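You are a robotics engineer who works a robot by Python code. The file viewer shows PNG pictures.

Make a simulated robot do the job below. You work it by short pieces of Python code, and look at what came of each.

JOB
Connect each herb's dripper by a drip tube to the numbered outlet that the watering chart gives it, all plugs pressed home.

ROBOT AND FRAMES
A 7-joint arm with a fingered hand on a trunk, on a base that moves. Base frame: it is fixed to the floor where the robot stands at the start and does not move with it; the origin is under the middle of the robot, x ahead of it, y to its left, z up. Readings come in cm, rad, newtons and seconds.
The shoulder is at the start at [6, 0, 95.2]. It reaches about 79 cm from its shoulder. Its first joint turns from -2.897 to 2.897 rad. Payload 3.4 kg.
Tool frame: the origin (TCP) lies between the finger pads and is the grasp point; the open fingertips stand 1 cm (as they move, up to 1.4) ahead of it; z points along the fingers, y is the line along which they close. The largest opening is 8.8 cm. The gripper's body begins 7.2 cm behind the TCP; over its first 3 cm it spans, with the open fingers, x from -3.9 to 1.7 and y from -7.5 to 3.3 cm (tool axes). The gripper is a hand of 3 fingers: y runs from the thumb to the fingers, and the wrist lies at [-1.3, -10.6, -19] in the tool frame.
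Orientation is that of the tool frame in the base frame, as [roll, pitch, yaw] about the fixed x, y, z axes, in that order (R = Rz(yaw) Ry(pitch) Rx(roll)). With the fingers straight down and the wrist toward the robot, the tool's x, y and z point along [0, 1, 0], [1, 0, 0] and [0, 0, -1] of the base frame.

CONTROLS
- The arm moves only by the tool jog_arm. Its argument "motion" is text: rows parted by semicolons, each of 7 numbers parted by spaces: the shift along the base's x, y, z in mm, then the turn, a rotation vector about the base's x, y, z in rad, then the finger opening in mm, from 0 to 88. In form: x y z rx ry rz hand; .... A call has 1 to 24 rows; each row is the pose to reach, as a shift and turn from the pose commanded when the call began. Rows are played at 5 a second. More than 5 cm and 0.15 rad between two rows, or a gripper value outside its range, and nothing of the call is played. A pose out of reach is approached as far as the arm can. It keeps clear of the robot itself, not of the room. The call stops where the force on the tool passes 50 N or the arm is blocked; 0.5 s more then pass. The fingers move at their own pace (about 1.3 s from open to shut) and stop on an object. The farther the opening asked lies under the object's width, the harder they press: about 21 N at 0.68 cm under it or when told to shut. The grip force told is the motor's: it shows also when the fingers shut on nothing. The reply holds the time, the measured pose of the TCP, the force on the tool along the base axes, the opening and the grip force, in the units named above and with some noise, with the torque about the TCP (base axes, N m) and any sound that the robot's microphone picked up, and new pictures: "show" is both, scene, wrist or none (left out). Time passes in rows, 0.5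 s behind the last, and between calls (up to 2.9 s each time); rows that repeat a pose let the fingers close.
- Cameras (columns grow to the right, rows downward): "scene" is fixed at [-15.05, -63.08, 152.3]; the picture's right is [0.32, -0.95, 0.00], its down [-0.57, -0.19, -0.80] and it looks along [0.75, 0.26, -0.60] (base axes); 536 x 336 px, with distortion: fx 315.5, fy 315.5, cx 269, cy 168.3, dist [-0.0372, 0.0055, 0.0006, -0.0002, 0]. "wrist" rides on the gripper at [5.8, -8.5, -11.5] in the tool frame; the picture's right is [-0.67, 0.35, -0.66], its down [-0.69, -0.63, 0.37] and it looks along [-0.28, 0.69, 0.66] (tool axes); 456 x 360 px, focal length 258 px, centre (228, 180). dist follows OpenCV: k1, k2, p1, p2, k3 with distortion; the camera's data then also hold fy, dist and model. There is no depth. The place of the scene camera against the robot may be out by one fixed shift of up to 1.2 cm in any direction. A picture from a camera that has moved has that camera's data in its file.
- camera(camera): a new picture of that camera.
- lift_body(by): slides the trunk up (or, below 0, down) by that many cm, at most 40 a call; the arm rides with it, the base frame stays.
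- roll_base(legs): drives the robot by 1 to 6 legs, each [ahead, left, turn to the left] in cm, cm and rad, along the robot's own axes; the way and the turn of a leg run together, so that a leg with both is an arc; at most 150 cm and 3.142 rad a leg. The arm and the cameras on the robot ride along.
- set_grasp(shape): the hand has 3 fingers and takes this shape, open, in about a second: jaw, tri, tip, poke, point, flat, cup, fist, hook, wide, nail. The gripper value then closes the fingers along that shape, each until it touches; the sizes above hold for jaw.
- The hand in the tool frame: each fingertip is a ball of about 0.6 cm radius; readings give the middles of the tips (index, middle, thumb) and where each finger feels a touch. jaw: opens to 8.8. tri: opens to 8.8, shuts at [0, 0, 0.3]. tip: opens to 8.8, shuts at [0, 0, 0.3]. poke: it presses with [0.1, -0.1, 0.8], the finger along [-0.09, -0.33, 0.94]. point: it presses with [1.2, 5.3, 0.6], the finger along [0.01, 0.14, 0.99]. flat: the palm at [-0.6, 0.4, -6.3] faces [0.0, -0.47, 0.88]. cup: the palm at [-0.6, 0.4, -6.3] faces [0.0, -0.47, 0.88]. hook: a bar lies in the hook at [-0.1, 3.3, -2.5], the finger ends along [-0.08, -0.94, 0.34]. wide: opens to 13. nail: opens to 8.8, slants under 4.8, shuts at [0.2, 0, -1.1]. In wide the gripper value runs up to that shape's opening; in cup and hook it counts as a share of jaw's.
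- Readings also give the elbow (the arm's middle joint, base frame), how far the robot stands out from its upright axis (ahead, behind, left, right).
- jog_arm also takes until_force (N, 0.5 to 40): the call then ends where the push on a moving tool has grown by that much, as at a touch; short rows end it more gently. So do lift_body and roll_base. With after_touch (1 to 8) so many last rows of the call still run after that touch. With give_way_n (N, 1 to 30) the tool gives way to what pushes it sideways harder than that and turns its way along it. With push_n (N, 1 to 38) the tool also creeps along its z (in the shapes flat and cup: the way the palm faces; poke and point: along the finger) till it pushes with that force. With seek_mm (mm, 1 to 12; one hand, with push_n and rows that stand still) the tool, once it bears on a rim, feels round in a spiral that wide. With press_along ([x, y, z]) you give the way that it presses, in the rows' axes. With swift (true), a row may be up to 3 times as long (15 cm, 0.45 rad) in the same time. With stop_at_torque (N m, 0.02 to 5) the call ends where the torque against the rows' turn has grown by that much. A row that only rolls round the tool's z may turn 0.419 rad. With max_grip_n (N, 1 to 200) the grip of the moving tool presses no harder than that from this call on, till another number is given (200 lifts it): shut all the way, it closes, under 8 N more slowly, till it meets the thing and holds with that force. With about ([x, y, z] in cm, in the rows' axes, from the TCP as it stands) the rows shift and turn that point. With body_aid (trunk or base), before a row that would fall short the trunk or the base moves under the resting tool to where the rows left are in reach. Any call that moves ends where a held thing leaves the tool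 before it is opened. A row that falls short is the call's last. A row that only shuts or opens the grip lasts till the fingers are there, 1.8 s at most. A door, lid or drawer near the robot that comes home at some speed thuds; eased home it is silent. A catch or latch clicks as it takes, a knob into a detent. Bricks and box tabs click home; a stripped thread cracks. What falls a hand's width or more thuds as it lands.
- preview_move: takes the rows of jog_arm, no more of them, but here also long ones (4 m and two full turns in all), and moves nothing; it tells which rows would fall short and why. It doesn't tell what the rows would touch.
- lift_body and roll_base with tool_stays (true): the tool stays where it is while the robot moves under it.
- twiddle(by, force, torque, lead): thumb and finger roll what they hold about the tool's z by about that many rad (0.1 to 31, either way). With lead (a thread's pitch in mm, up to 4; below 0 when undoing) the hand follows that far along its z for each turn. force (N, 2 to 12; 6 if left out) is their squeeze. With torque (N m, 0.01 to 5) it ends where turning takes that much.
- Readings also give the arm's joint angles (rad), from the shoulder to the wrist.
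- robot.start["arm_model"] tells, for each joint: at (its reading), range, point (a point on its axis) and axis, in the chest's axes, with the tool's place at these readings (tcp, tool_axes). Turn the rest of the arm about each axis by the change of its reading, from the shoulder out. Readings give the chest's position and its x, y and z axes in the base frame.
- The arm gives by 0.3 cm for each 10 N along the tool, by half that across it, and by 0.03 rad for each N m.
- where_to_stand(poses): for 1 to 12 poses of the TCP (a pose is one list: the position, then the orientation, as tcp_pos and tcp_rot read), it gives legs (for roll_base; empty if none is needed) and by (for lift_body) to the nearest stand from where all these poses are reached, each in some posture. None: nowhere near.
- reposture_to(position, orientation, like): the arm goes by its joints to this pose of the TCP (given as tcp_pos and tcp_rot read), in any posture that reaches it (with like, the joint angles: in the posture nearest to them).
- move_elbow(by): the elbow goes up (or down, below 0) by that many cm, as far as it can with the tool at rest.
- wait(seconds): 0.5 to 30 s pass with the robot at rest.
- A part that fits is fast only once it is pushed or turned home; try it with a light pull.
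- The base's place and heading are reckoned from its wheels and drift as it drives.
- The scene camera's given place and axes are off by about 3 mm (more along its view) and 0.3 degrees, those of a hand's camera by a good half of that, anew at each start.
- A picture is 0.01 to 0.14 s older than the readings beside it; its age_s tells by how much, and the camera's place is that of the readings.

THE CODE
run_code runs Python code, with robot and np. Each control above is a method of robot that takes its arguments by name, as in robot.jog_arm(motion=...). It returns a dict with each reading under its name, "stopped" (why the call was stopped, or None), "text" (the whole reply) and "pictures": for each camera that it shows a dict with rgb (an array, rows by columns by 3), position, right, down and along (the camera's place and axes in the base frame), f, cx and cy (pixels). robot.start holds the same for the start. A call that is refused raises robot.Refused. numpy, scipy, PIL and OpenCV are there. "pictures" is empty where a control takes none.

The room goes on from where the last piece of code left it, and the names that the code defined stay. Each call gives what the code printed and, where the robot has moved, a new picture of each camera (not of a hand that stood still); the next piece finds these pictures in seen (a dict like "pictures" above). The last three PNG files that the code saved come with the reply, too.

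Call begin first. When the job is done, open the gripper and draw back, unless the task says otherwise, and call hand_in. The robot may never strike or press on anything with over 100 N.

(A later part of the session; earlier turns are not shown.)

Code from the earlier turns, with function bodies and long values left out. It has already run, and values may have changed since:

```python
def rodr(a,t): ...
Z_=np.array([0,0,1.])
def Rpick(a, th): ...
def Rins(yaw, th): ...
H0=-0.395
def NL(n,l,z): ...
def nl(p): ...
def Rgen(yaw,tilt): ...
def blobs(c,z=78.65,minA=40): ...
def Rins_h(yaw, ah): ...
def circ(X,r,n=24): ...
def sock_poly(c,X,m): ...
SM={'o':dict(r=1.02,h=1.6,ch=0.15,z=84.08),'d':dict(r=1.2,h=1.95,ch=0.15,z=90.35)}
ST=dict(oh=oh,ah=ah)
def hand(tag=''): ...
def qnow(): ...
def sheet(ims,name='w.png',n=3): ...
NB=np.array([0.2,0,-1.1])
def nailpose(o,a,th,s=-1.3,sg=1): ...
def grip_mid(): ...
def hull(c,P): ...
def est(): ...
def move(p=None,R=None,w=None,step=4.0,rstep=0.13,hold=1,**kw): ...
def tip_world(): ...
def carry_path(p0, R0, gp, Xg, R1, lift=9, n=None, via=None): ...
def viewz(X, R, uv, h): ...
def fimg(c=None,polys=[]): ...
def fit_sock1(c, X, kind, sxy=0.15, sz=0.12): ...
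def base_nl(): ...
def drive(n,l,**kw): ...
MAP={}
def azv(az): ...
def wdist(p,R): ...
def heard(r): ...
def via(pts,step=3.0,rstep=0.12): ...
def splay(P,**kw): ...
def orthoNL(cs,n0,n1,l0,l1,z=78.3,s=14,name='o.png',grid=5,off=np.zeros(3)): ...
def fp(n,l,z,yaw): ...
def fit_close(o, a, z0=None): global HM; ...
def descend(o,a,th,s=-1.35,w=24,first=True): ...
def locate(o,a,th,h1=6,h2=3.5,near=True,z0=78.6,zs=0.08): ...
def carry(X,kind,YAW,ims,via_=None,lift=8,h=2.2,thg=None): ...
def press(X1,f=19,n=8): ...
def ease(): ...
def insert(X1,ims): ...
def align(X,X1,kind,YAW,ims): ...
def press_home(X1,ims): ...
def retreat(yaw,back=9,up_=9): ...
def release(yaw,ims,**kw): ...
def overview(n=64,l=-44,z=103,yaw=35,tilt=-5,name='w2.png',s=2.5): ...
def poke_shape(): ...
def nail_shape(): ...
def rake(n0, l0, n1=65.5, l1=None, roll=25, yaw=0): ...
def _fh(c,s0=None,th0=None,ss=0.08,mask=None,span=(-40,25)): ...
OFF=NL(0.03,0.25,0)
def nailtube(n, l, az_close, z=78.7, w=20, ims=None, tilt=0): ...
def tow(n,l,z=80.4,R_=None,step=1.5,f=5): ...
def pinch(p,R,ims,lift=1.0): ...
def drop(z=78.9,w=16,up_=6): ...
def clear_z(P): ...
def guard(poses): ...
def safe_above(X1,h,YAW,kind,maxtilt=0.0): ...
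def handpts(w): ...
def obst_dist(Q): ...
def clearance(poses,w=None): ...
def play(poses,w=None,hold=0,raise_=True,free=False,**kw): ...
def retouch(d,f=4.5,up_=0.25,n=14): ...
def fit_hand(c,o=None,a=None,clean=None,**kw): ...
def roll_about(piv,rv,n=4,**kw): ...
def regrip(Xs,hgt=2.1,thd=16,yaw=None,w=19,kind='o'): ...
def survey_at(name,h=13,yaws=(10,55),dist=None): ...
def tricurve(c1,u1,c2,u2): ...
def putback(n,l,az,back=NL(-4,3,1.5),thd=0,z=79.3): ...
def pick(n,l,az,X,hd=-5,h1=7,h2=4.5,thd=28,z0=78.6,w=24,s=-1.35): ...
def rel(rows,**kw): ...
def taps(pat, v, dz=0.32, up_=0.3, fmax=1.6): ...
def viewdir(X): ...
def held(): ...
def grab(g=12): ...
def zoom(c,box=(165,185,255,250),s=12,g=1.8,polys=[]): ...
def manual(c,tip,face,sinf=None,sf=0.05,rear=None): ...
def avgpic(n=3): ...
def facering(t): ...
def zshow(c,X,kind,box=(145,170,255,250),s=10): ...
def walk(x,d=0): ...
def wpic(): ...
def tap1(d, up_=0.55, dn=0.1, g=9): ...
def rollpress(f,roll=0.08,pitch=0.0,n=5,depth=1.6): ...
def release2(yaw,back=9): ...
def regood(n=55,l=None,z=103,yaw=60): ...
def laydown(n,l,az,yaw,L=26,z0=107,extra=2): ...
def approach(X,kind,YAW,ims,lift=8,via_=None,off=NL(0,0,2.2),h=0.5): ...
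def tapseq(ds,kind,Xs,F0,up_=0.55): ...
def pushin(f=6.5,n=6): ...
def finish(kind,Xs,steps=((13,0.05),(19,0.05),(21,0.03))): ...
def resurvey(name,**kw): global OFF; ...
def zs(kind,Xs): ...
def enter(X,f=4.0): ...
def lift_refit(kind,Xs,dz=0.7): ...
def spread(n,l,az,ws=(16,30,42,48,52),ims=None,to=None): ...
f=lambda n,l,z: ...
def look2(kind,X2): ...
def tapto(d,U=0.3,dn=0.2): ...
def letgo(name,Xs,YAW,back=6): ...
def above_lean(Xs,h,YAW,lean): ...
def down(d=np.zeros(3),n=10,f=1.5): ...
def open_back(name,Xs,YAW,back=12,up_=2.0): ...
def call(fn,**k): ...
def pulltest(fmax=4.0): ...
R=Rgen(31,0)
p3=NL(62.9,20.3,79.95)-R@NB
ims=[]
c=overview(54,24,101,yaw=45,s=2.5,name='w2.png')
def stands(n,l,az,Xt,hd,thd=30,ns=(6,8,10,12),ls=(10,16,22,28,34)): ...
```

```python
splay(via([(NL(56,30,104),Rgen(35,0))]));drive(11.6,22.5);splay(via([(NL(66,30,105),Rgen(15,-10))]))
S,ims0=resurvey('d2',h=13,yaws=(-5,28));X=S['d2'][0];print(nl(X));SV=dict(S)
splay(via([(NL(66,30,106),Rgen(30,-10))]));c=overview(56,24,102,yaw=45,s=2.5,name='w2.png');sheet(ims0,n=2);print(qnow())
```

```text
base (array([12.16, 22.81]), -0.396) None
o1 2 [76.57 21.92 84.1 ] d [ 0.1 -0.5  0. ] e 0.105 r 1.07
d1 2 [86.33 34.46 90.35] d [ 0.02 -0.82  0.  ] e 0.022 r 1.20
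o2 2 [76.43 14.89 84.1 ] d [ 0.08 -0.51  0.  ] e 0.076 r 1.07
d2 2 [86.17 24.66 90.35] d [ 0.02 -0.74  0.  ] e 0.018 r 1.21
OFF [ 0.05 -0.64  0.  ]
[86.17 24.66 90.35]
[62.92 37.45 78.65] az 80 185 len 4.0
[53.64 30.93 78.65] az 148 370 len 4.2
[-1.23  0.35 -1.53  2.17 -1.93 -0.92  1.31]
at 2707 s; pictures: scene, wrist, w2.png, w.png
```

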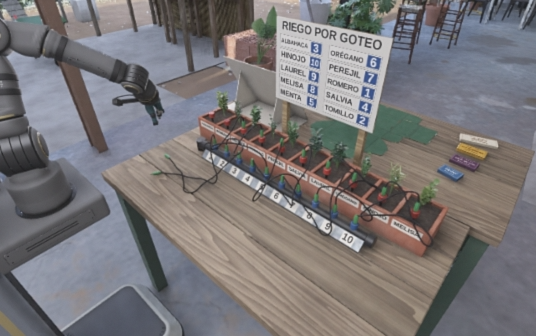

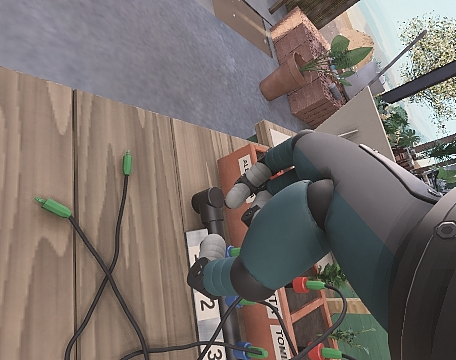

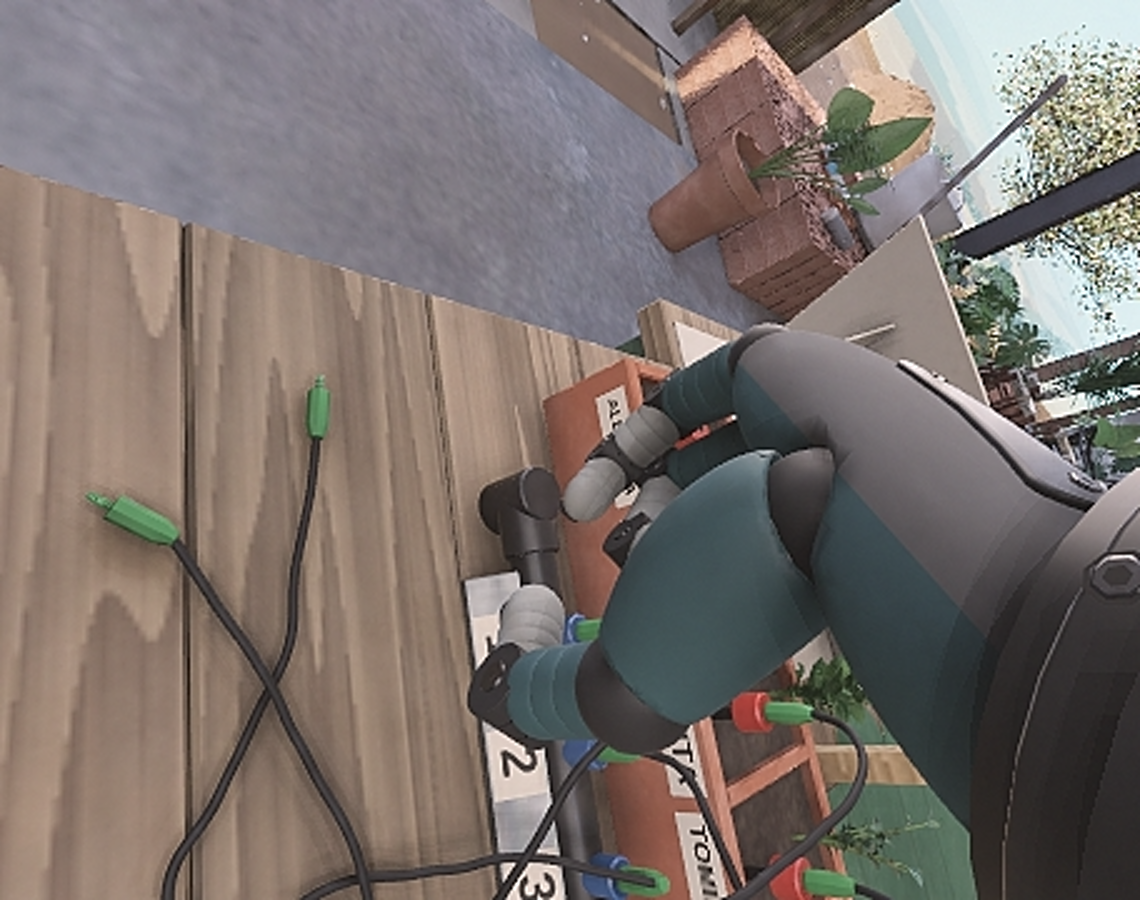

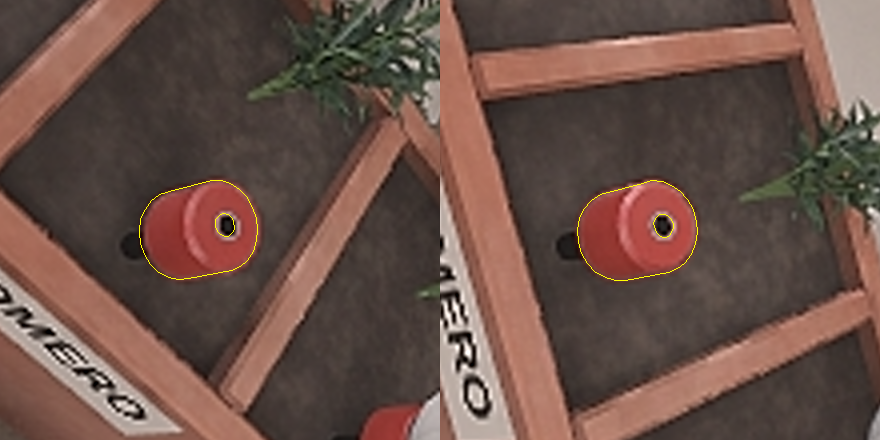

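```python
regood(56,24,103,50)
YAW=H0+np.radians(-36)
ims=pick(53.64,30.93,148,X,hd=-36,w=20,s=-1.5,thd=29);sheet(ims)
```

```text
q [ 0.2   0.08 -0.04  2.08 -2.32 -0.84  1.51] 0.48208440600329716
[ 0.1   0.09 -0.14  2.08 -2.31 -0.84  1.5 ]
plan 0.472366857250779 [ 0.53  0.98  0.42  1.78  0.63  0.76 -1.62] (np.float64(0.76), np.float64(0.19), array([ 0.21,  1.16,  0.42,  1.24,  0.08, -0.45, -1.78]))
now [ 0.1   0.09 -0.14  2.08 -2.31 -0.84  1.5 ]
plug [52.81 31.71 78.54] az 148 pitch 0.01 e 0.027
close fit d [ 0.01 -0.14  0.  ] e 0.015
down: tips z 78.79 touch [None, None, [-0.2, -1.55, -0.51]] F [-0.1, -1.5, 0.4] True
every row is in reach
at 2718 s; pictures: scene, wrist, w.png
```

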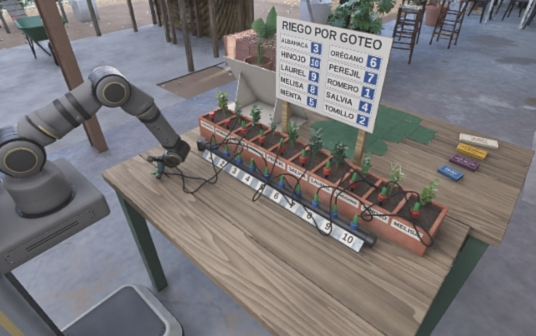

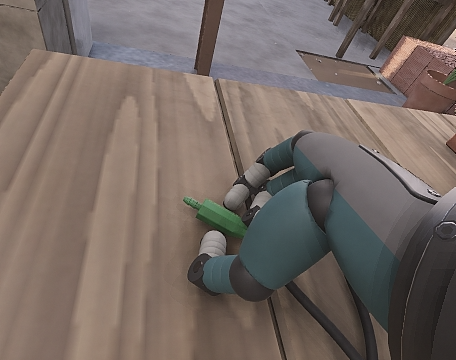

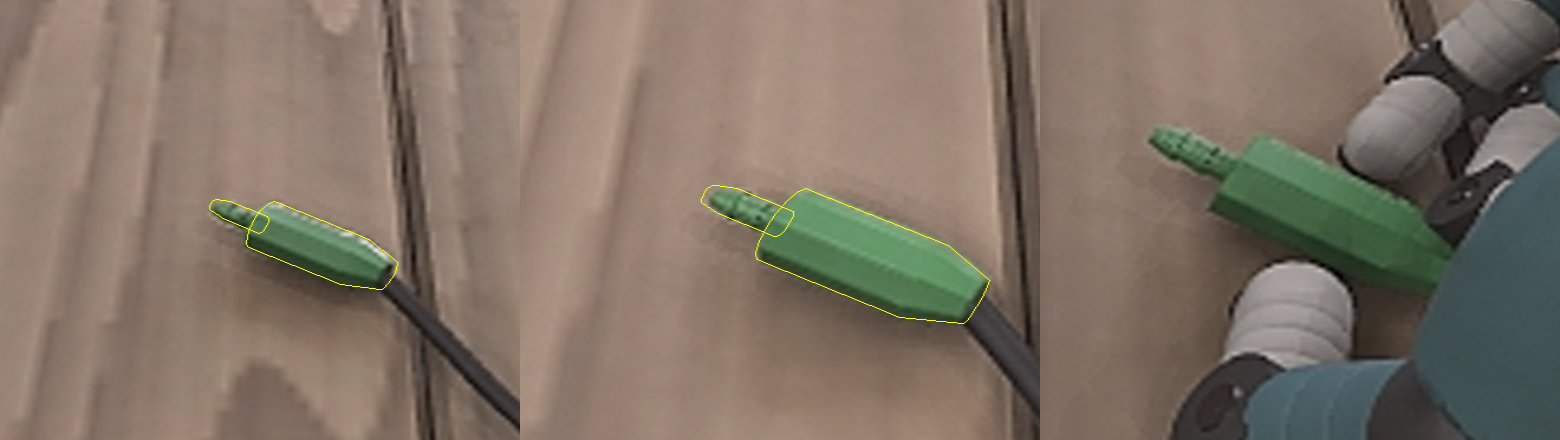

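```python
ims=[grab(9)];hand()
R1=Rins_h(YAW,ST['ah']);gp=ST['oh']+1.2*ST['ah'];P=carry_path(*est(),gp,X+NL(-0.3,0,2.2),R1,lift=16.5,via=NL(-3,3,0));print([nl(p+R@gp).round(0) for p,R in P[::3]])
splay(P,hold=3);hand()
c=avgpic(3);v=viewdir(X);u=np.cross(Z_,v);Xs,es=fit_sock1(c,X,'d');print(nl(Xs-X),es,nl(c['position']))
sheet([zoom(c,(135,175,250,250),10,1.6,polys=sock_poly(c,X,SM['d'])+[hull(c,circ(X,0.3))])])
```

```text
shut w 0.75 g 3.7 [[0.21, 0.46, -1.07], None, [0.11, -0.84, -0.88]]
lift th 30.6 ay 0.03 e 0.334 off 0.07 s -1.40 w 0.62 g 3.8 tip px [181.37 201.83]
 z 78.57 w 0.62 g 3.8 tips [[0.39, 0.8, -1.08], [-0.67, -0.36, -4.6], [0.12, -1.17, -1.12]] touch [[0.16, 0.45, -0.99], None, [0.21, -0.77, -1.1]] mF None
[array([52., 32., 82.]), array([54., 33., 88.]), array([58., 32., 92.]), array([64., 31., 94.]), array([70., 29., 95.]), array([76., 28., 95.]), array([82., 26., 94.]), array([86., 25., 93.])]
 z 94.86 w 0.59 g 3.9 tips [[0.39, 0.8, -1.08], [-0.7, -0.2, -4.76], [0.19, -1.18, -1.03]] touch [[0.31, 0.38, -0.96], None, [0.34, -0.87, -1.13]] mF None
[0.09 0.13 0.14] 0.01651035552003223 [71.19 24.84 96.07]
at 2729 s; pictures: scene, wrist, w.png
```

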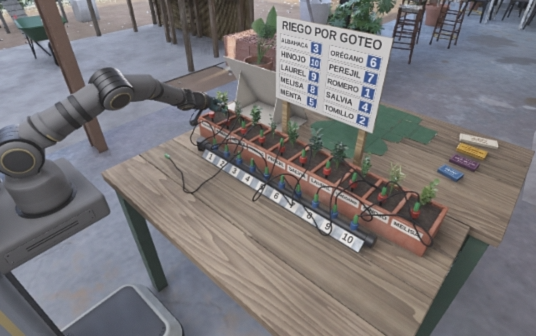

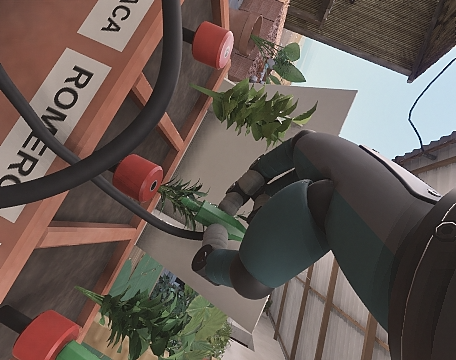

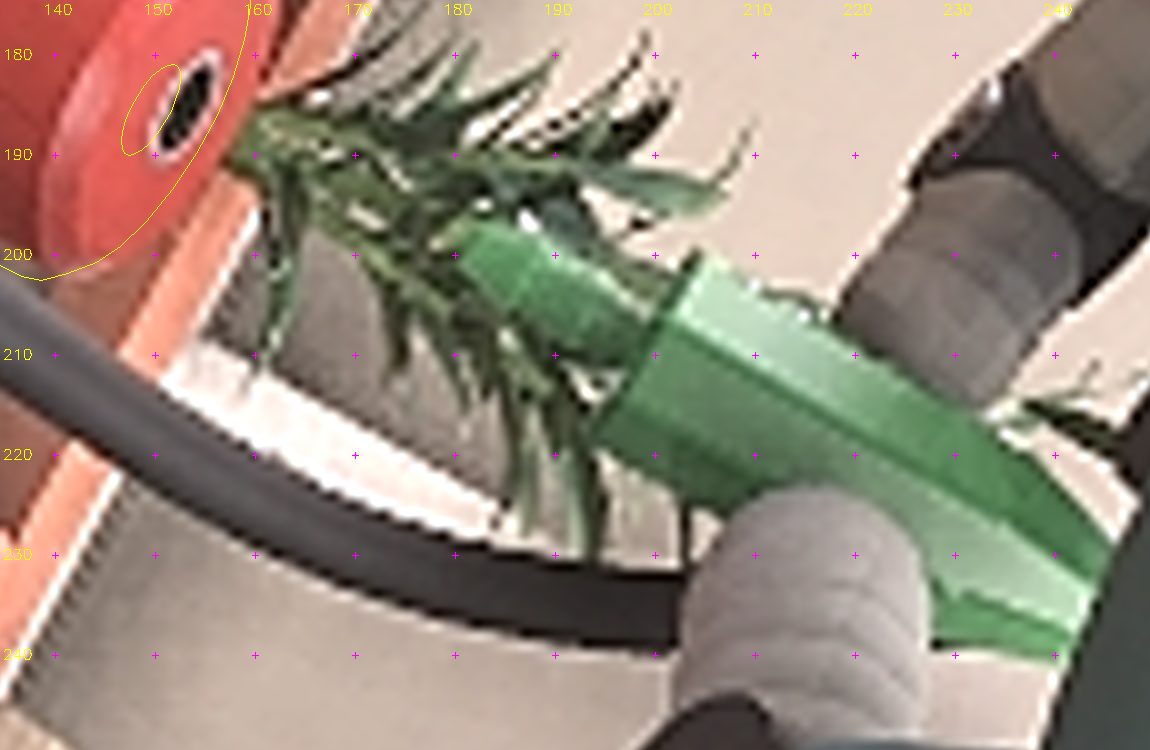

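```python
manual(c,np.array([180.7,198.5]),np.array([198.7,208.7]),0.03)
X2=X+(Xs-X)*np.array([0.5,1,1.0])
above_lean(X2,0.7,YAW,0.16);c=avgpic(2);hand();print(nl(c['position']));sheet([zshow(c,X2,'d',box=(150,170,255,250))])
```

```text
th 19.9 ay -0.03 s 1.39 res [-0.6 -0.4  0.6  0.4 -0.  -0.3 -0.   0.2 -0.1] tip-X [-0.73  0.13  2.19] tilt [-0.18  0.06]
 z 93.49 w 0.59 g 4.6 tips [[0.39, 0.8, -1.08], [-0.7, -0.2, -4.76], [0.19, -1.18, -1.03]] touch [[0.33, 0.36, -1.0], None, [0.39, -0.8, -1.08]] mF [0.48, 0.34, -0.18]
[71.67 24.78 93.96]
at 2730 s; pictures: scene, wrist, w.png
```

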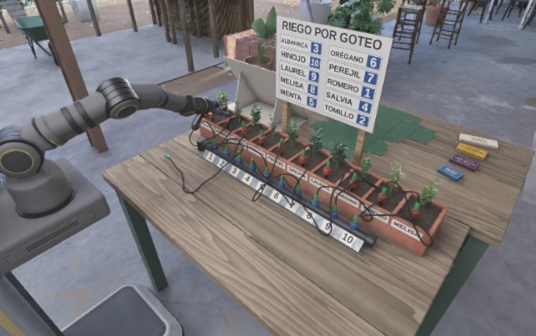

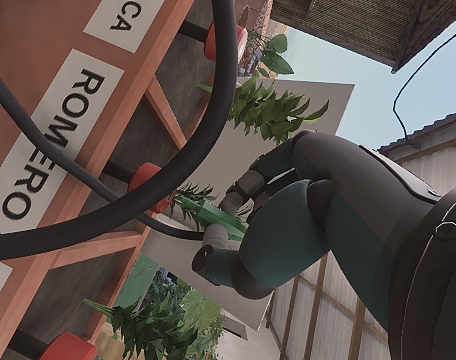

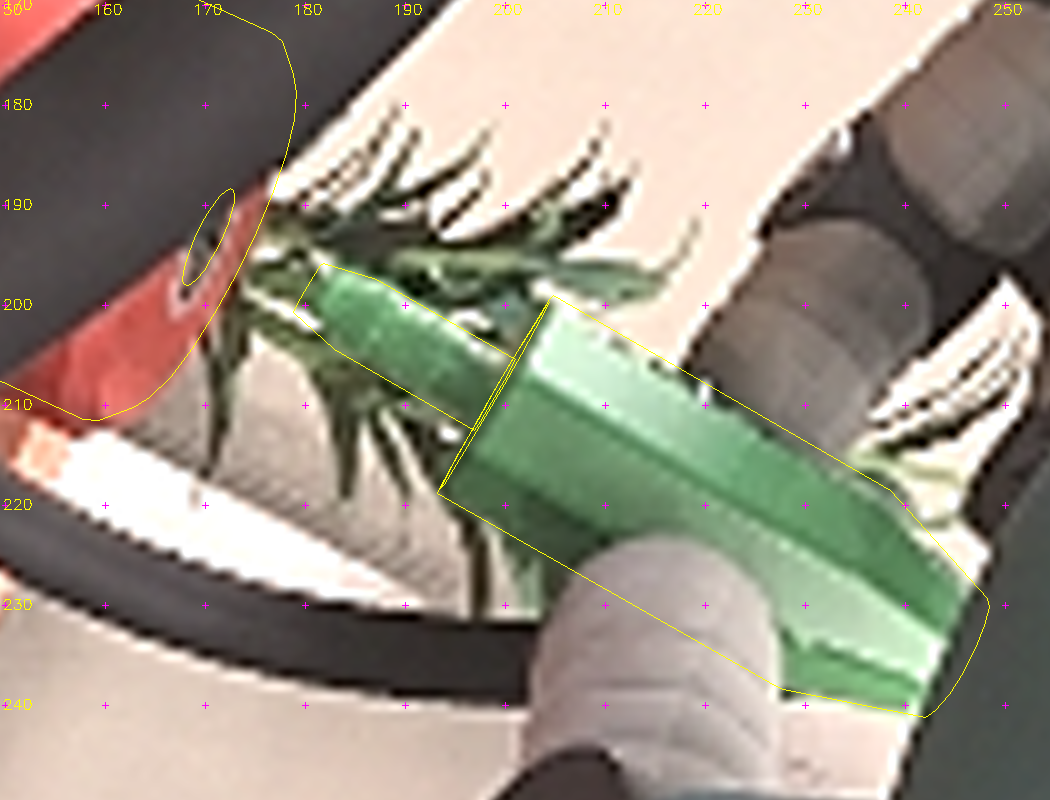

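```python
h=np.array([np.cos(YAW),np.sin(YAW),0]);p,R=est();t,aw=tip_world();print('lean',aw@h,aw@np.cross(Z_,h))
p1=p+(X2+1.75*h+0.6*Z_-t);p2=p1-0.95*Z_;print(clearance([(p1,R),(p2,R)]),nl(p2+R@grip_mid()[0]))
r=play(via([(p1,R)],step=0.5),hold=1,until_force=2.5,raise_=False);print(r['stopped'])
r=play(via([(p2,R)],step=0.15),hold=1,until_force=2.5,raise_=False);print(r['stopped']);hand()
box=(150,170,255,250);ims=[zoom(avgpic(1),box,5,1.4)]
for d in (0.9,1.5):
    r=play(via([(p2-d*h,R)],step=0.12),hold=2,until_force=2.5,raise_=False);print(r['stopped']);hand();ims.append(zoom(avgpic(1),box,5,1.4))
    if r['stopped']: break
sheet(ims)
```

```text
lean -0.16249467957720162 -0.00253031019322725
[(np.float64(2.867966902201408), 0), (np.float64(1.9952485195484035), 0)] [87.94 23.48 92.69]
None
None
 z 92.53 w 0.59 g 4.1 tips [[0.39, 0.8, -1.08], [-0.7, -0.2, -4.76], [0.19, -1.18, -1.03]] touch [[0.31, 0.39, -1.02], None, [0.38, -0.84, -1.05]] mF None
None
 z 92.59 w 0.57 g 4.0 tips [[0.39, 0.8, -1.08], [-0.7, -0.2, -4.76], [0.19, -1.18, -1.03]] touch [[0.38, 0.29, -1.02], None, [0.22, -0.84, -1.11]] mF [0.27, -0.35, -0.44]
None
 z 92.41 w 0.56 g 4.6 tips [[0.39, 0.8, -1.08], [-0.7, -0.2, -4.76], [0.11, -1.15, -1.06]] touch [[0.28, 0.36, -0.98], None, [0.08, -0.84, -1.08]] mF [0.22, -1.53, 0.73]
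at 2737 s; pictures: scene, wrist, w.png
```

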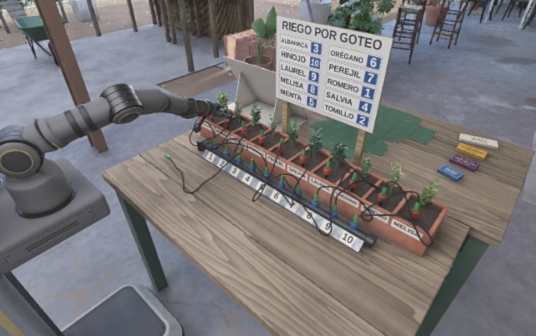

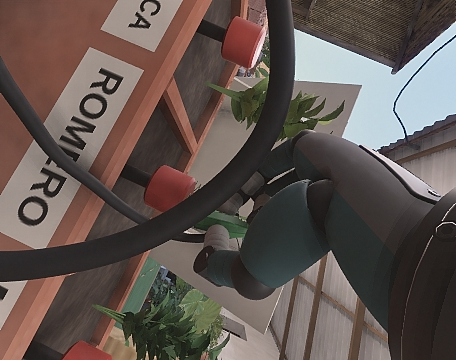

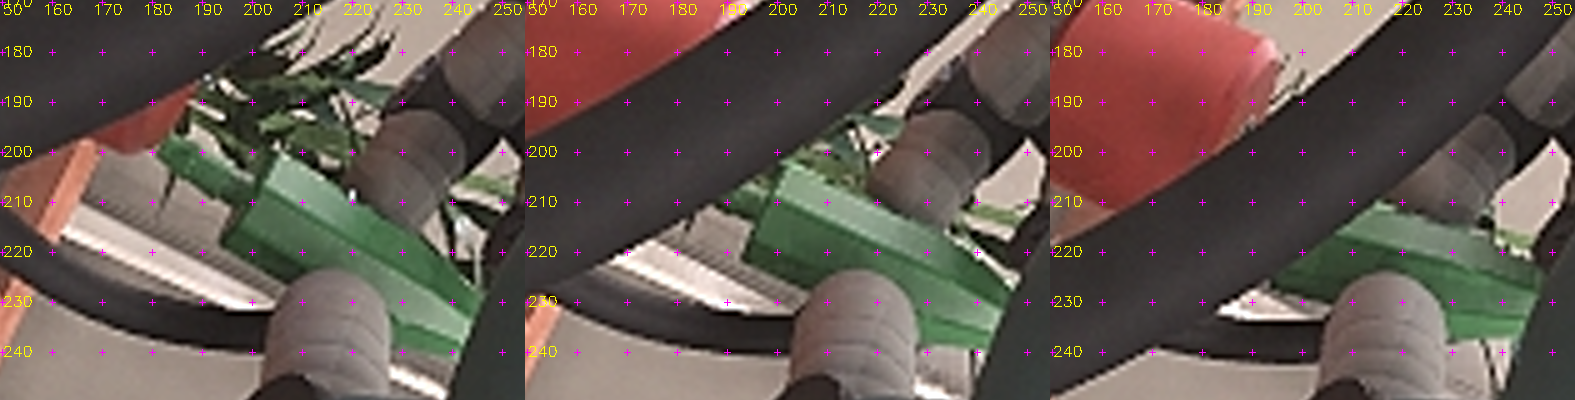

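```python
p,R=est(); play(via([(p+0.4*h+0.2*Z_,R),(p+0.5*h+1.9*Z_,R)],step=0.3),hold=3)
c=avgpic(3); sheet([zoom(c,(165,180,255,245),12,1.5)])
```

```text
at 2739 s; pictures: scene, wrist, w.png
```

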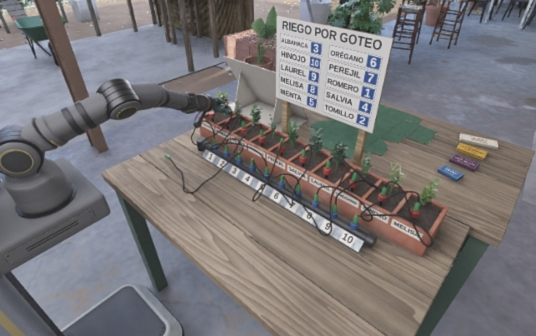

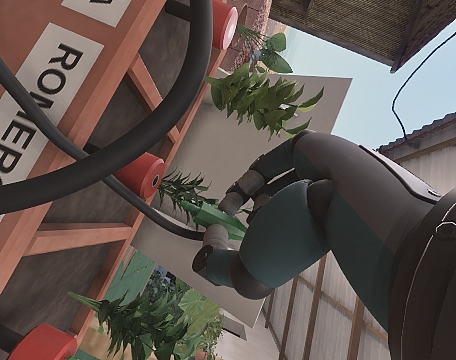

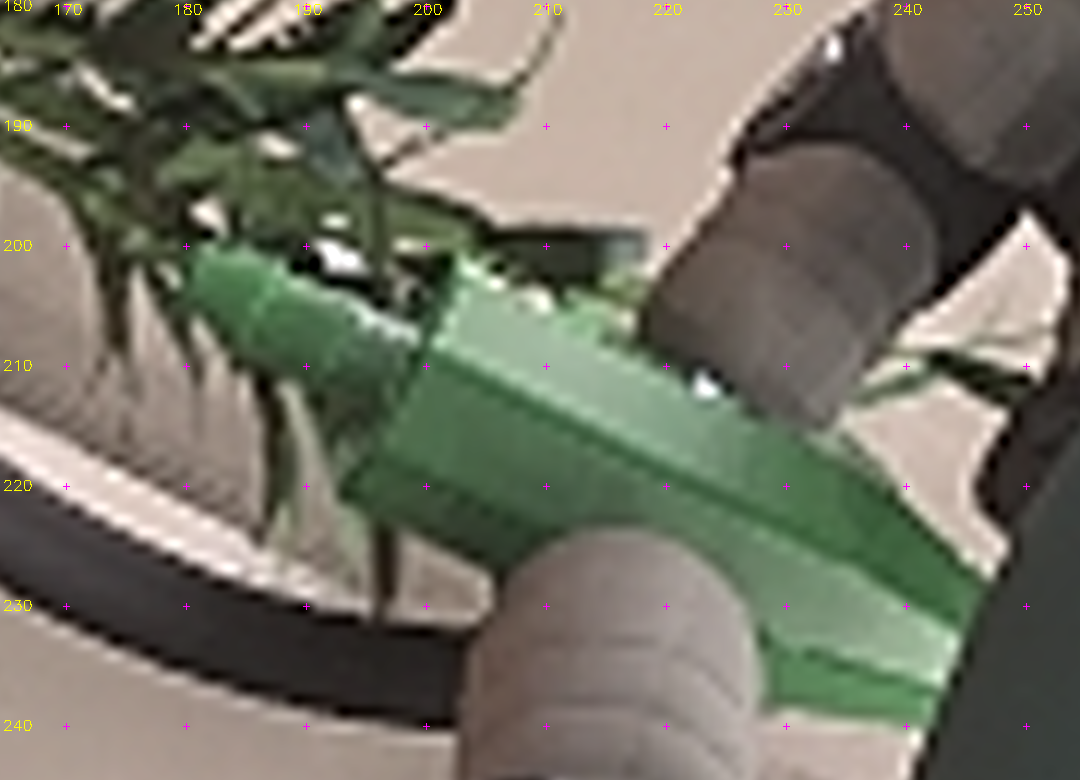

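```python
import inspect
manual(c,(181,202.5),(197.7,211.3),-0.42)
print(ST)
```

```text
th 41.6 ay 0.14 s 1.54 res [-0.2  0.7  0.1 -0.7 -0.   0.   0.   2.3  0.9] tip-X [ 1.79 -0.51  1.57] tilt [0.27 0.01]
{'oh': array([ 1.43, -0.  , -0.05]), 'ah': array([0.74, 0.14, 0.66]), 'c': {'position': array([54.93,  2.43, 91.8 ]), 'right': array([ 0.81, -0.53,  0.25]), 'down': array([-0.27, -0.71, -0.65]), 'along': array([ 0.52,  0.46, -0.72]), 'f': 258.1, 'cx': 228.0, 'cy': 180.0, 'age_s': 0.112, 'rgb': array([[[127, 115, 104],
        [126, 114, 103],
        [125, 112, 102],
        ...,
        [ 63,  49,  42],
        [ 65,  50,  41],
        [ 63,  48,  40]],

       [[130, 117, 107],
        [128, 115, 105],
        [125, 111, 101],
        ...,
        [ 67,  52,  44],
        [ 64,  48,  40],
        [ 60,  44,  37]],

       [[126, 113, 104],
        [126, 112, 104],
        [125, 111, 101],
        ...,
        [ 66,  49,  41],
        [ 63,  47,  39],
        [ 60,  44,  37]],

       ...,

       [[139, 118, 106],
        [137, 117, 105],
        [136, 117, 105],
        ...,
        [ 46,  41,  39],
        [ 46,  41,  39],
        [ 45,  41,  39]],

       [[139, 119, 106],
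        [137, 118, 105],
        [136, 116, 104],
        ...,
        [ 46,  42,  39],
        [ 46,  42,  39],
        [ 45,  41,  38]],

       [[135, 117, 102],
        [136, 117, 103],
        [135, 116, 103],
        ...,
        [ 46,  41,  38],
        [ 47,  42,  39],
        [ 45,  42,  39]]], shape=(360, 456, 3), dtype=uint8), 'fixed': True, 'tcp': (array([61.58,  7.96, 78.63]), array([[-0.5 ,  0.82, -0.28],
       [ 0.71,  0.58,  0.4 ],
       [ 0.49, -0.  , -0.87]]))}, 'e': np.float64(0.8857913284230742), 'es': np.float64(0.012730928442943578), 's': np.float64(1.5425625583470648), 'oa': (array([60.94,  8.93, 78.54]), array([-0.58,  0.82,  0.01])), 'vs': [{'position': array([ 80.15,   4.82, 112.03]), 'right': array([ 0.09, -0.59,  0.81]), 'down': array([-0.91, -0.38, -0.17]), 'along': array([ 0.4 , -0.72, -0.57]), 'f': 258.1, 'cx': 228.0, 'cy': 180.0, 'age_s': 0.107, 'rgb': array([[[133, 113, 101],
        [132, 111,  99],
        [129, 109,  97],
        ...,
        [168, 154, 148],
        [174, 160, 155],
        [174, 160, 155]],

       [[133, 114, 101],
        [130, 111,  98],
        [131, 111,  98],
        ...,
        [180, 166, 160],
        [186, 172, 167],
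        [188, 175, 170]],

       [[136, 116, 103],
        [133, 114, 100],
        [132, 112,  99],
        ...,
        [162, 149, 144],
        [114, 101,  97],
        [114, 102,  98]],

       ...,

       [[139, 118, 105],
        [138, 118, 104],
        [137, 118, 104],
        ...,
        [ 51,  47,  43],
        [ 52,  46,  44],
        [ 51,  46,  43]],

       [[139, 119, 106],
        [140, 120, 106],
        [138, 118, 104],
        ...,
        [ 51,  46,  43],
        [ 52,  46,  43],
        [ 52,  46,  44]],

       [[141, 121, 109],
        [140, 120, 107],
        [141, 121, 107],
        ...,
        [ 51,  47,  42],
        [ 52,  47,  43],
        [ 51,  47,  44]]], shape=(360, 456, 3), dtype=uint8), 'fixed': True, 'tcp': (array([ 83.75,  -6.86, 102.08]), array([[ 0.45,  0.89, -0.12],
       [ 0.86, -0.46, -0.23],
       [-0.26, -0.  , -0.97]]))}, {'position': array([ 73.45,  -2.73, 112.27]), 'right': array([ 0.39, -0.44,  0.81]), 'down': array([-0.56, -0.81, -0.17]), 'along': array([ 0.73, -0.38, -0.56]), 'f': 258.1, 'cx': 228.0, 'cy': 180.0, 'age_s': 0.118, 'rgb': array([[[121, 117, 125],
        [120, 117, 125],
        [119, 115, 123],
        ...,
        [209, 229, 238],
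        [210, 230, 240],
        [208, 228, 239]],

       [[121, 118, 125],
        [119, 116, 123],
        [120, 116, 123],
        ...,
        [208, 228, 237],
        [209, 229, 238],
        [207, 228, 238]],

       [[122, 119, 125],
        [121, 118, 125],
        [120, 116, 124],
        ...,
        [209, 229, 238],
        [207, 227, 237],
        [207, 228, 237]],

       ...,

       [[ 67,  64,  65],
        [ 53,  49,  50],
        [ 29,  23,  22],
        ...,
        [ 49,  41,  39],
        [ 50,  42,  40],
        [ 48,  41,  39]],

       [[ 60,  57,  59],
        [ 41,  36,  35],
        [ 32,  23,  18],
        ...,
        [ 48,  41,  38],
        [ 49,  42,  38],
        [ 49,  42,  39]],

       [[ 52,  48,  50],
        [ 39,  32,  30],
        [249, 239, 231],
        ...,
        [ 48,  42,  39],
        [ 50,  44,  39],
        [ 50,  44,  39]]], shape=(360, 456, 3), dtype=uint8), 'fixed': True, 'tcp': (array([ 82.93, -10.52, 102.38]), array([[-0.09,  1.  ,  0.03],
       [ 0.96,  0.1 , -0.26],
       [-0.26,  0.  , -0.97]]))}]}
at 2739 s; pictures: none, as the robot has not moved
```

```python
ims=[]
for sf in (None,-0.3,-0.1,0.05):
    manual(c,(181,202.5),(197.8,210.6),sf,sf=0.02)
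    ims.append(zshow(c,X2,'d',box=(170,185,255,245),s=7))
sheet(ims,n=2)
```

```text
th 38.0 ay 0.09 s 1.49 res [-0.8  0.   0.7  0.1 -0.  -0.4  0.1  1.6] tip-X [ 1.58 -0.49  1.58] tilt [0.19 0.  ]
th 38.2 ay 0.09 s 1.49 res [-0.8  0.   0.7  0.1 -0.  -0.4  0.1  1.6  0. ] tip-X [ 1.59 -0.49  1.58] tilt [0.19 0.  ]
th 28.6 ay -0.01 s 1.39 res [-1.7 -0.8  1.7  0.8  0.2 -0.3 -0.3  0.4 -0.3] tip-X [ 1.1  -0.48  1.63] tilt [-0.    0.02]
th 21.2 ay -0.09 s 1.35 res [-2.1 -1.2  2.2  1.2  0.2 -0.2 -0.5 -0.5 -0.3] tip-X [ 0.73 -0.46  1.68] tilt [-0.15  0.03]
at 2739 s; pictures: w.png
```

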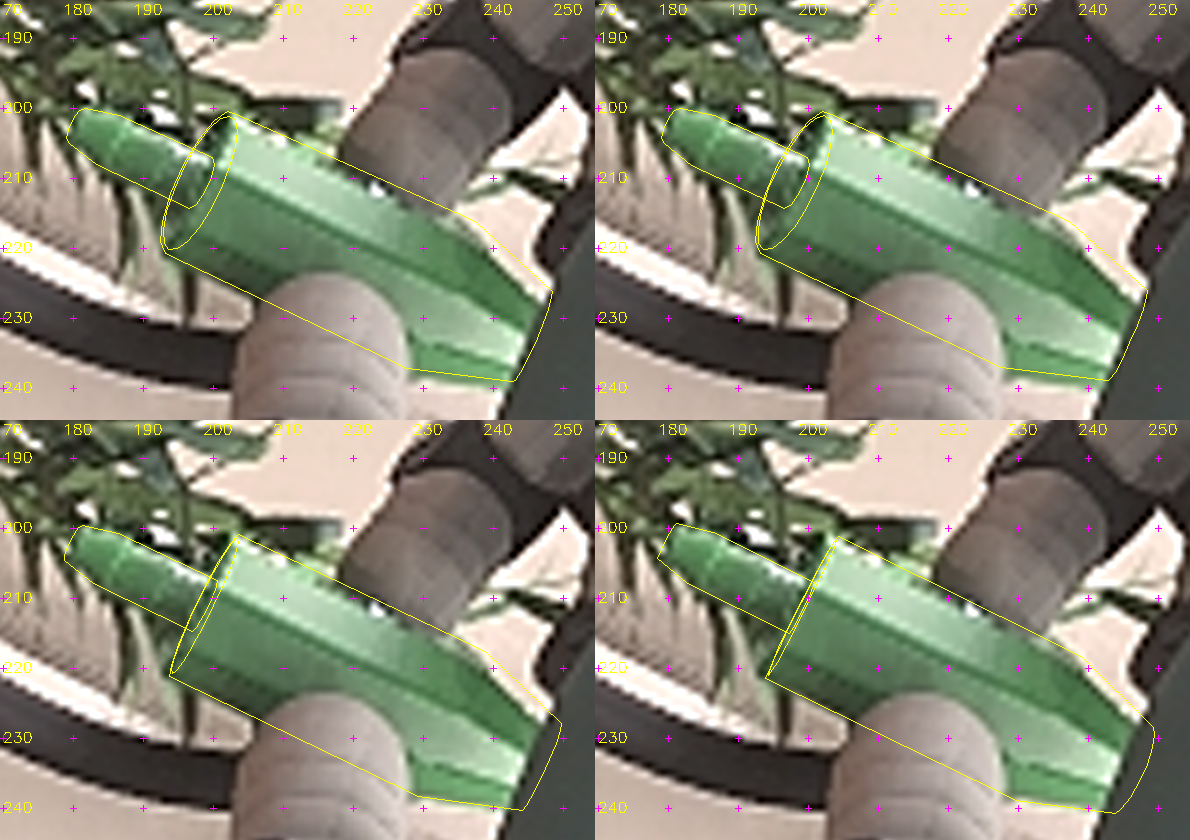

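```python
manual(c,(180.5,202),(198.3,210.8),-0.08,sf=0.02)
r=above_lean(X2,0.75,YAW,0.0);print(r.get('mean force'))
c=avgpic(3);sheet([zshow(c,X2,'d',box=(145,170,255,250),s=6),zoom(c,(145,170,255,250),6,1.5)],n=2)
```

```text
th 27.2 ay -0.02 s 1.38 res [-0.9 -0.4  1.   0.4  0.1 -0.1 -0.2  0.3 -0.1] tip-X [ 1.02 -0.46  1.64] tilt [-0.03  0.03]
[-0.25, 0.3, 0.06]
at 2740 s; pictures: scene, wrist, w.png
```

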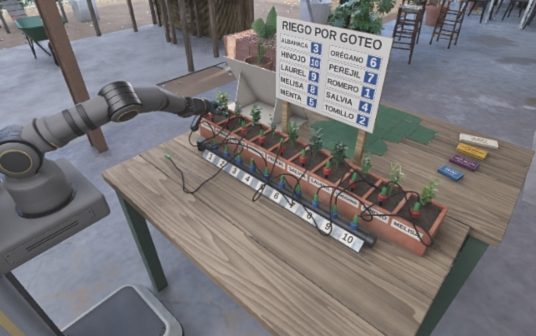

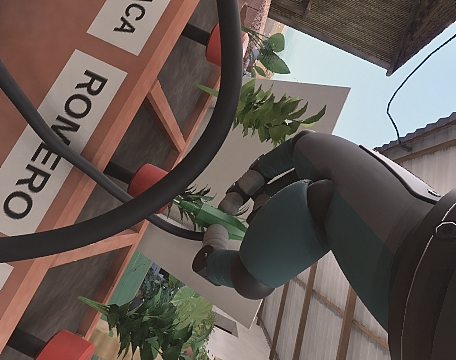

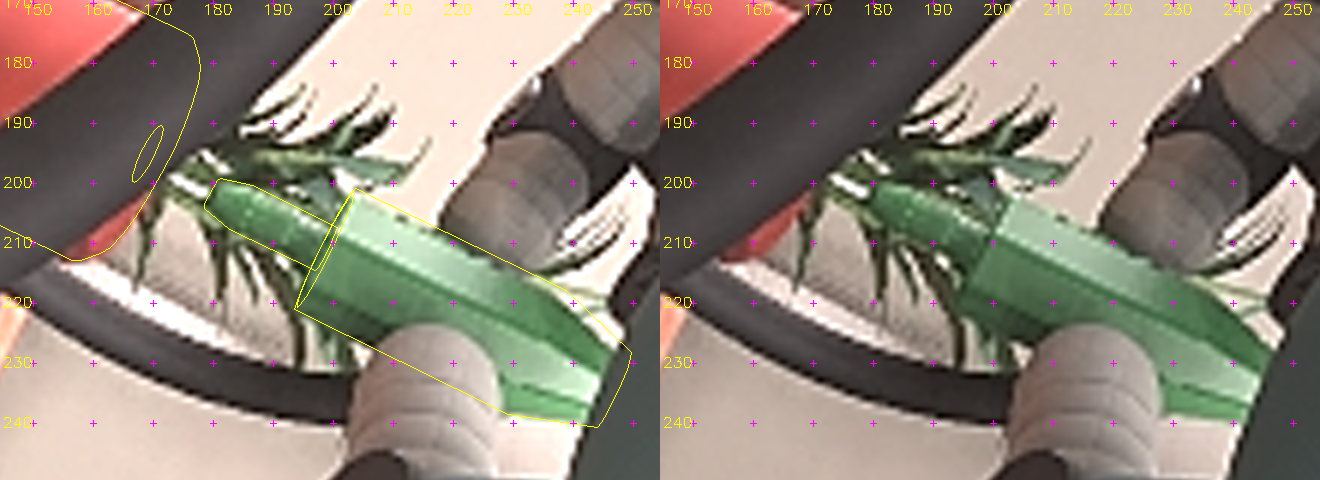

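```python
p,R=est();gp=ST['oh']+1.2*ST['ah'];tip=p+R@gp
print(nl(R[:,0]),nl(R[:,1]),nl(R[:,2]),nl(c['position']),nl(tip),nl(X2))
for lean in (-0.12,0.12):
    R2=rodr(R[:,1],lean)@R;print(lean,nl(tip+R2@(np.array([5.8,-8.5,-11.5])-gp)),nl(R2@ST['ah']))
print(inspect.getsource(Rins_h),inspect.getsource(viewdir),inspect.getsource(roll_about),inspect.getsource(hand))
```

```text
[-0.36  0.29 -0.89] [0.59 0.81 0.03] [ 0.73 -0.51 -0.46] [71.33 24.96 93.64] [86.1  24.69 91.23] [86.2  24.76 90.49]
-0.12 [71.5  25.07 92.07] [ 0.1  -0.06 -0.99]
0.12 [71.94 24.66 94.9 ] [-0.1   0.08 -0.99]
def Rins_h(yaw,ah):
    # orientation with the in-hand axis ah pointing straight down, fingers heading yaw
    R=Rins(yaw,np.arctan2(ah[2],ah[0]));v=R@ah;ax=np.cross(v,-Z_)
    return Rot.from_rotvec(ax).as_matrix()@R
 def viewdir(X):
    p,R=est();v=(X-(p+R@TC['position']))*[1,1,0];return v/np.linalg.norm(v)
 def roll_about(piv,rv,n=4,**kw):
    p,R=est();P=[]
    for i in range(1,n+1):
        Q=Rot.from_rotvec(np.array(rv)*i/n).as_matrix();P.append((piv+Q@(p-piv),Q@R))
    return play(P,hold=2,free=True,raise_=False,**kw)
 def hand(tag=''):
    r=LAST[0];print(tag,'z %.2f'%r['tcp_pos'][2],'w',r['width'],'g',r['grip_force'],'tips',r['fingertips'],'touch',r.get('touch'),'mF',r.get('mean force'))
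at 2740 s; pictures: none, as the robot has not moved
```

```python
r=above_lean(X2,0.6,YAW,0.13);print(r.get('mean force'))
c=avgpic(3);sheet([zshow(c,X2,'d',box=(145,170,255,250),s=6),zoom(c,(145,170,255,250),6,1.5)],n=2)
```

```text
[-0.26, 0.09, -0.12]
at 2741 s; pictures: scene, wrist, w.png
```

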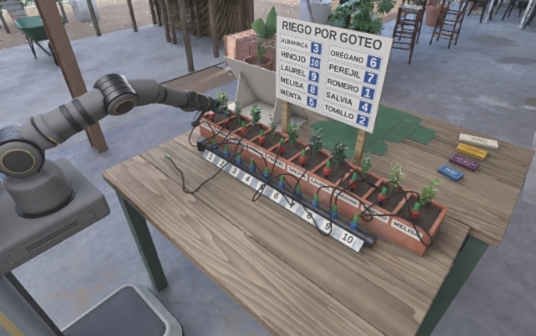

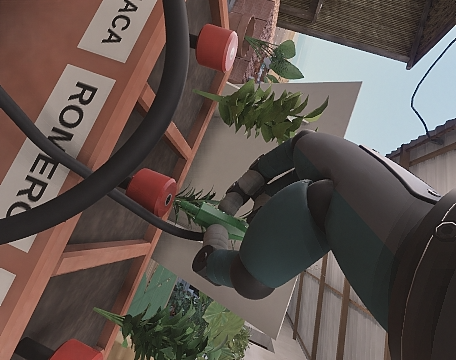

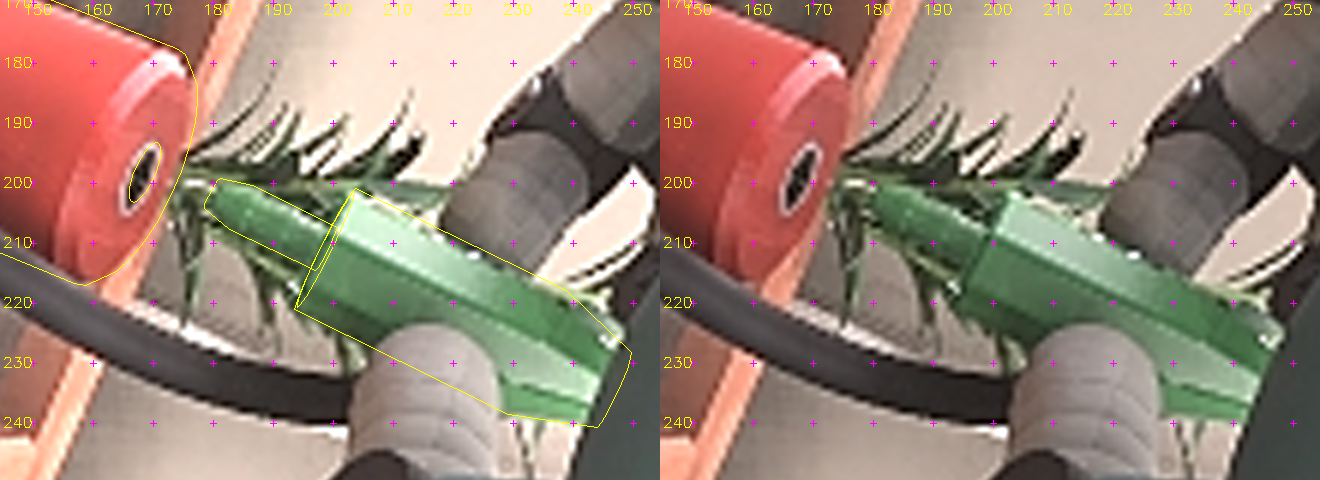

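```python
v=viewdir(X2);u=np.cross(Z_,v); down(-0.1*v-0.07*u,n=11); c=look2('d',X2)
```

```text
dz -0.83 F(v,u,z) 0.1 -0.4 0.0
 z 92.52 w 0.57 g 3.7 tips [[0.39, 0.8, -1.08], [-0.7, -0.2, -4.76], [0.22, -1.15, -1.14]] touch [[0.28, 0.34, -0.98], None, [0.17, -0.81, -1.11]] mF [-0.07, -0.41, 0.04]
at 2745 s; pictures: scene, wrist, w.png
```

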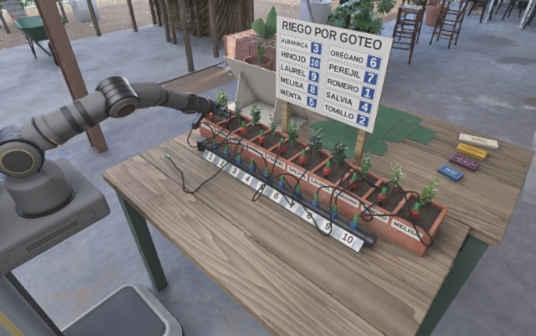

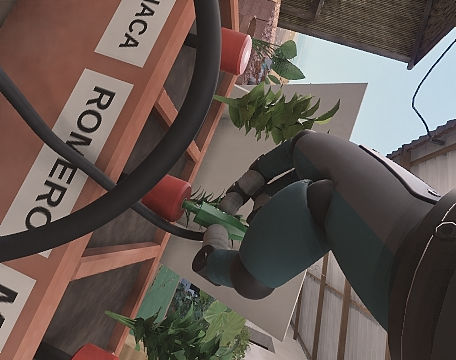

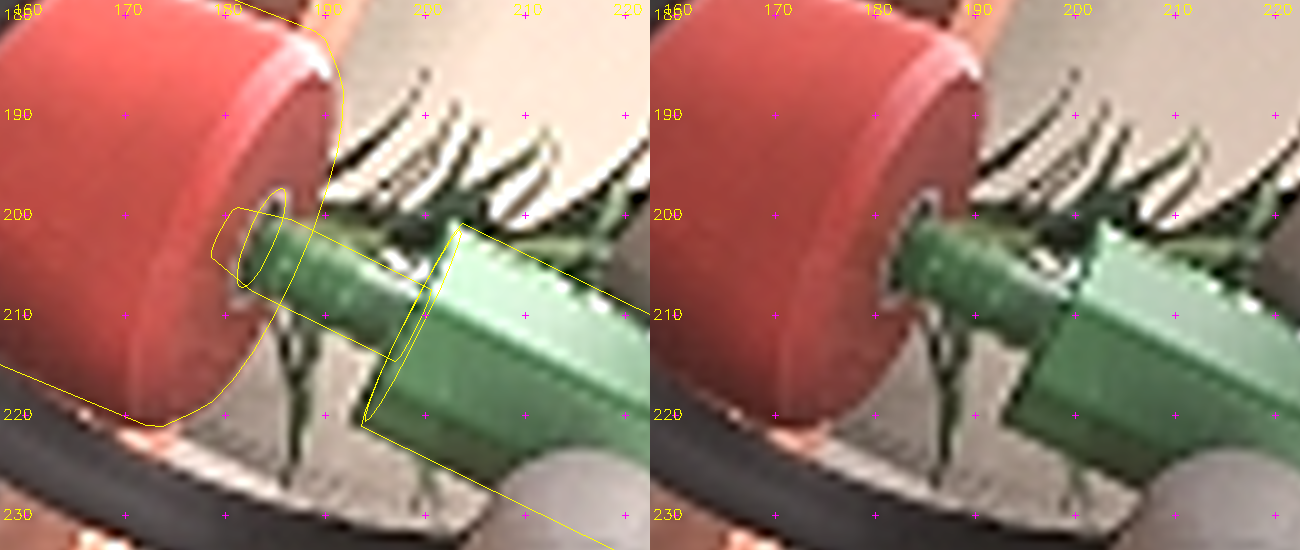

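```python
r=rel([-0.08*Z_,-0.16*Z_,-0.24*Z_]+[-0.3*Z_]*3);F=np.array(r['mean force']);print(F@v,F@u,F[2]);hand()
c=look2('d',X2)
```

```text
0.3534451362360182 0.13991617372949605 3.64
 z 92.31 w 0.57 g 8.9 tips [[0.39, 0.8, -1.08], [-0.69, -0.25, -4.91], [0.16, -1.21, -1.25]] touch [[0.19, 0.4, -1.04], None, [0.19, -0.84, -1.08]] mF [0.38, -0.01, 3.64]
at 2746 s; pictures: scene, wrist, w.png
```

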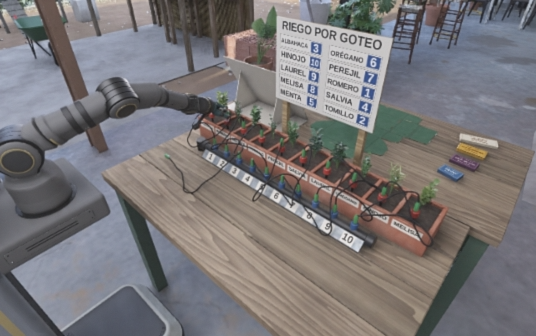

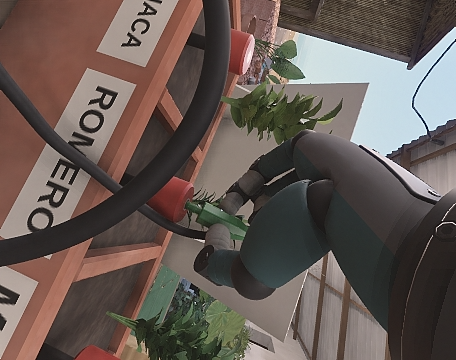

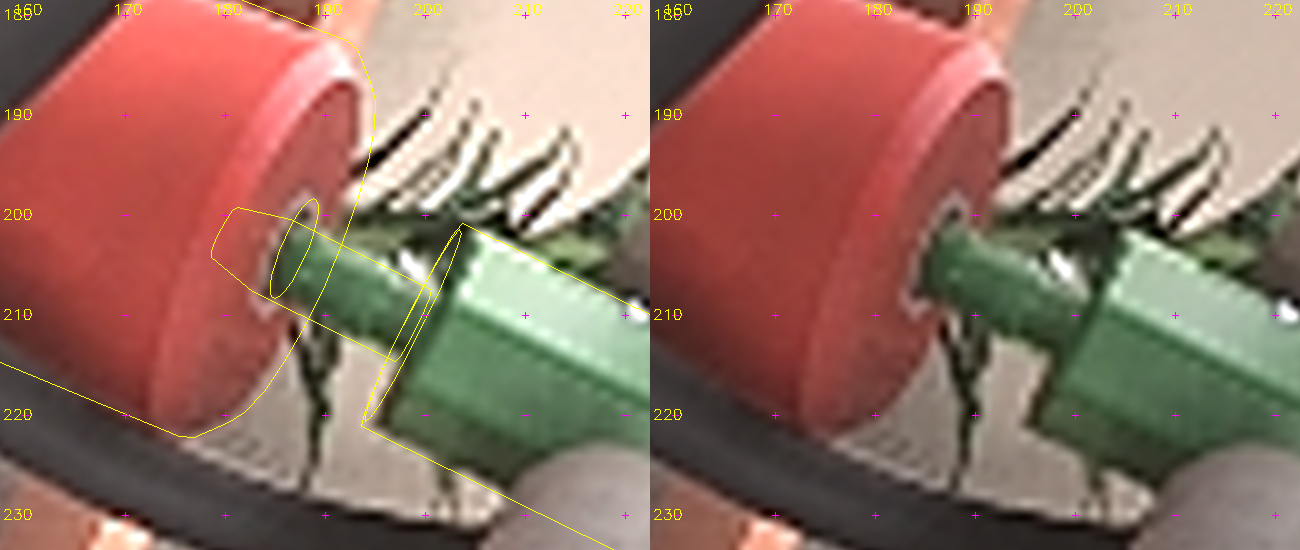

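```python
rel([0.12*Z_+0.05*u]*3)
p,R=est();piv=p+R@(ST['oh']+1.0*ST['ah'])
r=roll_about(piv,-0.11*R[:,1],n=6);F=np.array(r['mean force']);print(F@v,F@u,F[2]);hand()
c=look2('d',X2)
```

```text
0.22872365010219653 0.15193910584154424 1.95
 z 92.41 w 0.53 g 4.2 tips [[0.39, 0.8, -1.08], [-0.76, -0.24, -4.91], [0.1, -1.18, -1.07]] touch [[0.22, 0.38, -0.97], None, [0.22, -0.81, -1.07]] mF [0.27, 0.05, 1.95]
at 2750 s; pictures: scene, wrist, w.png
```

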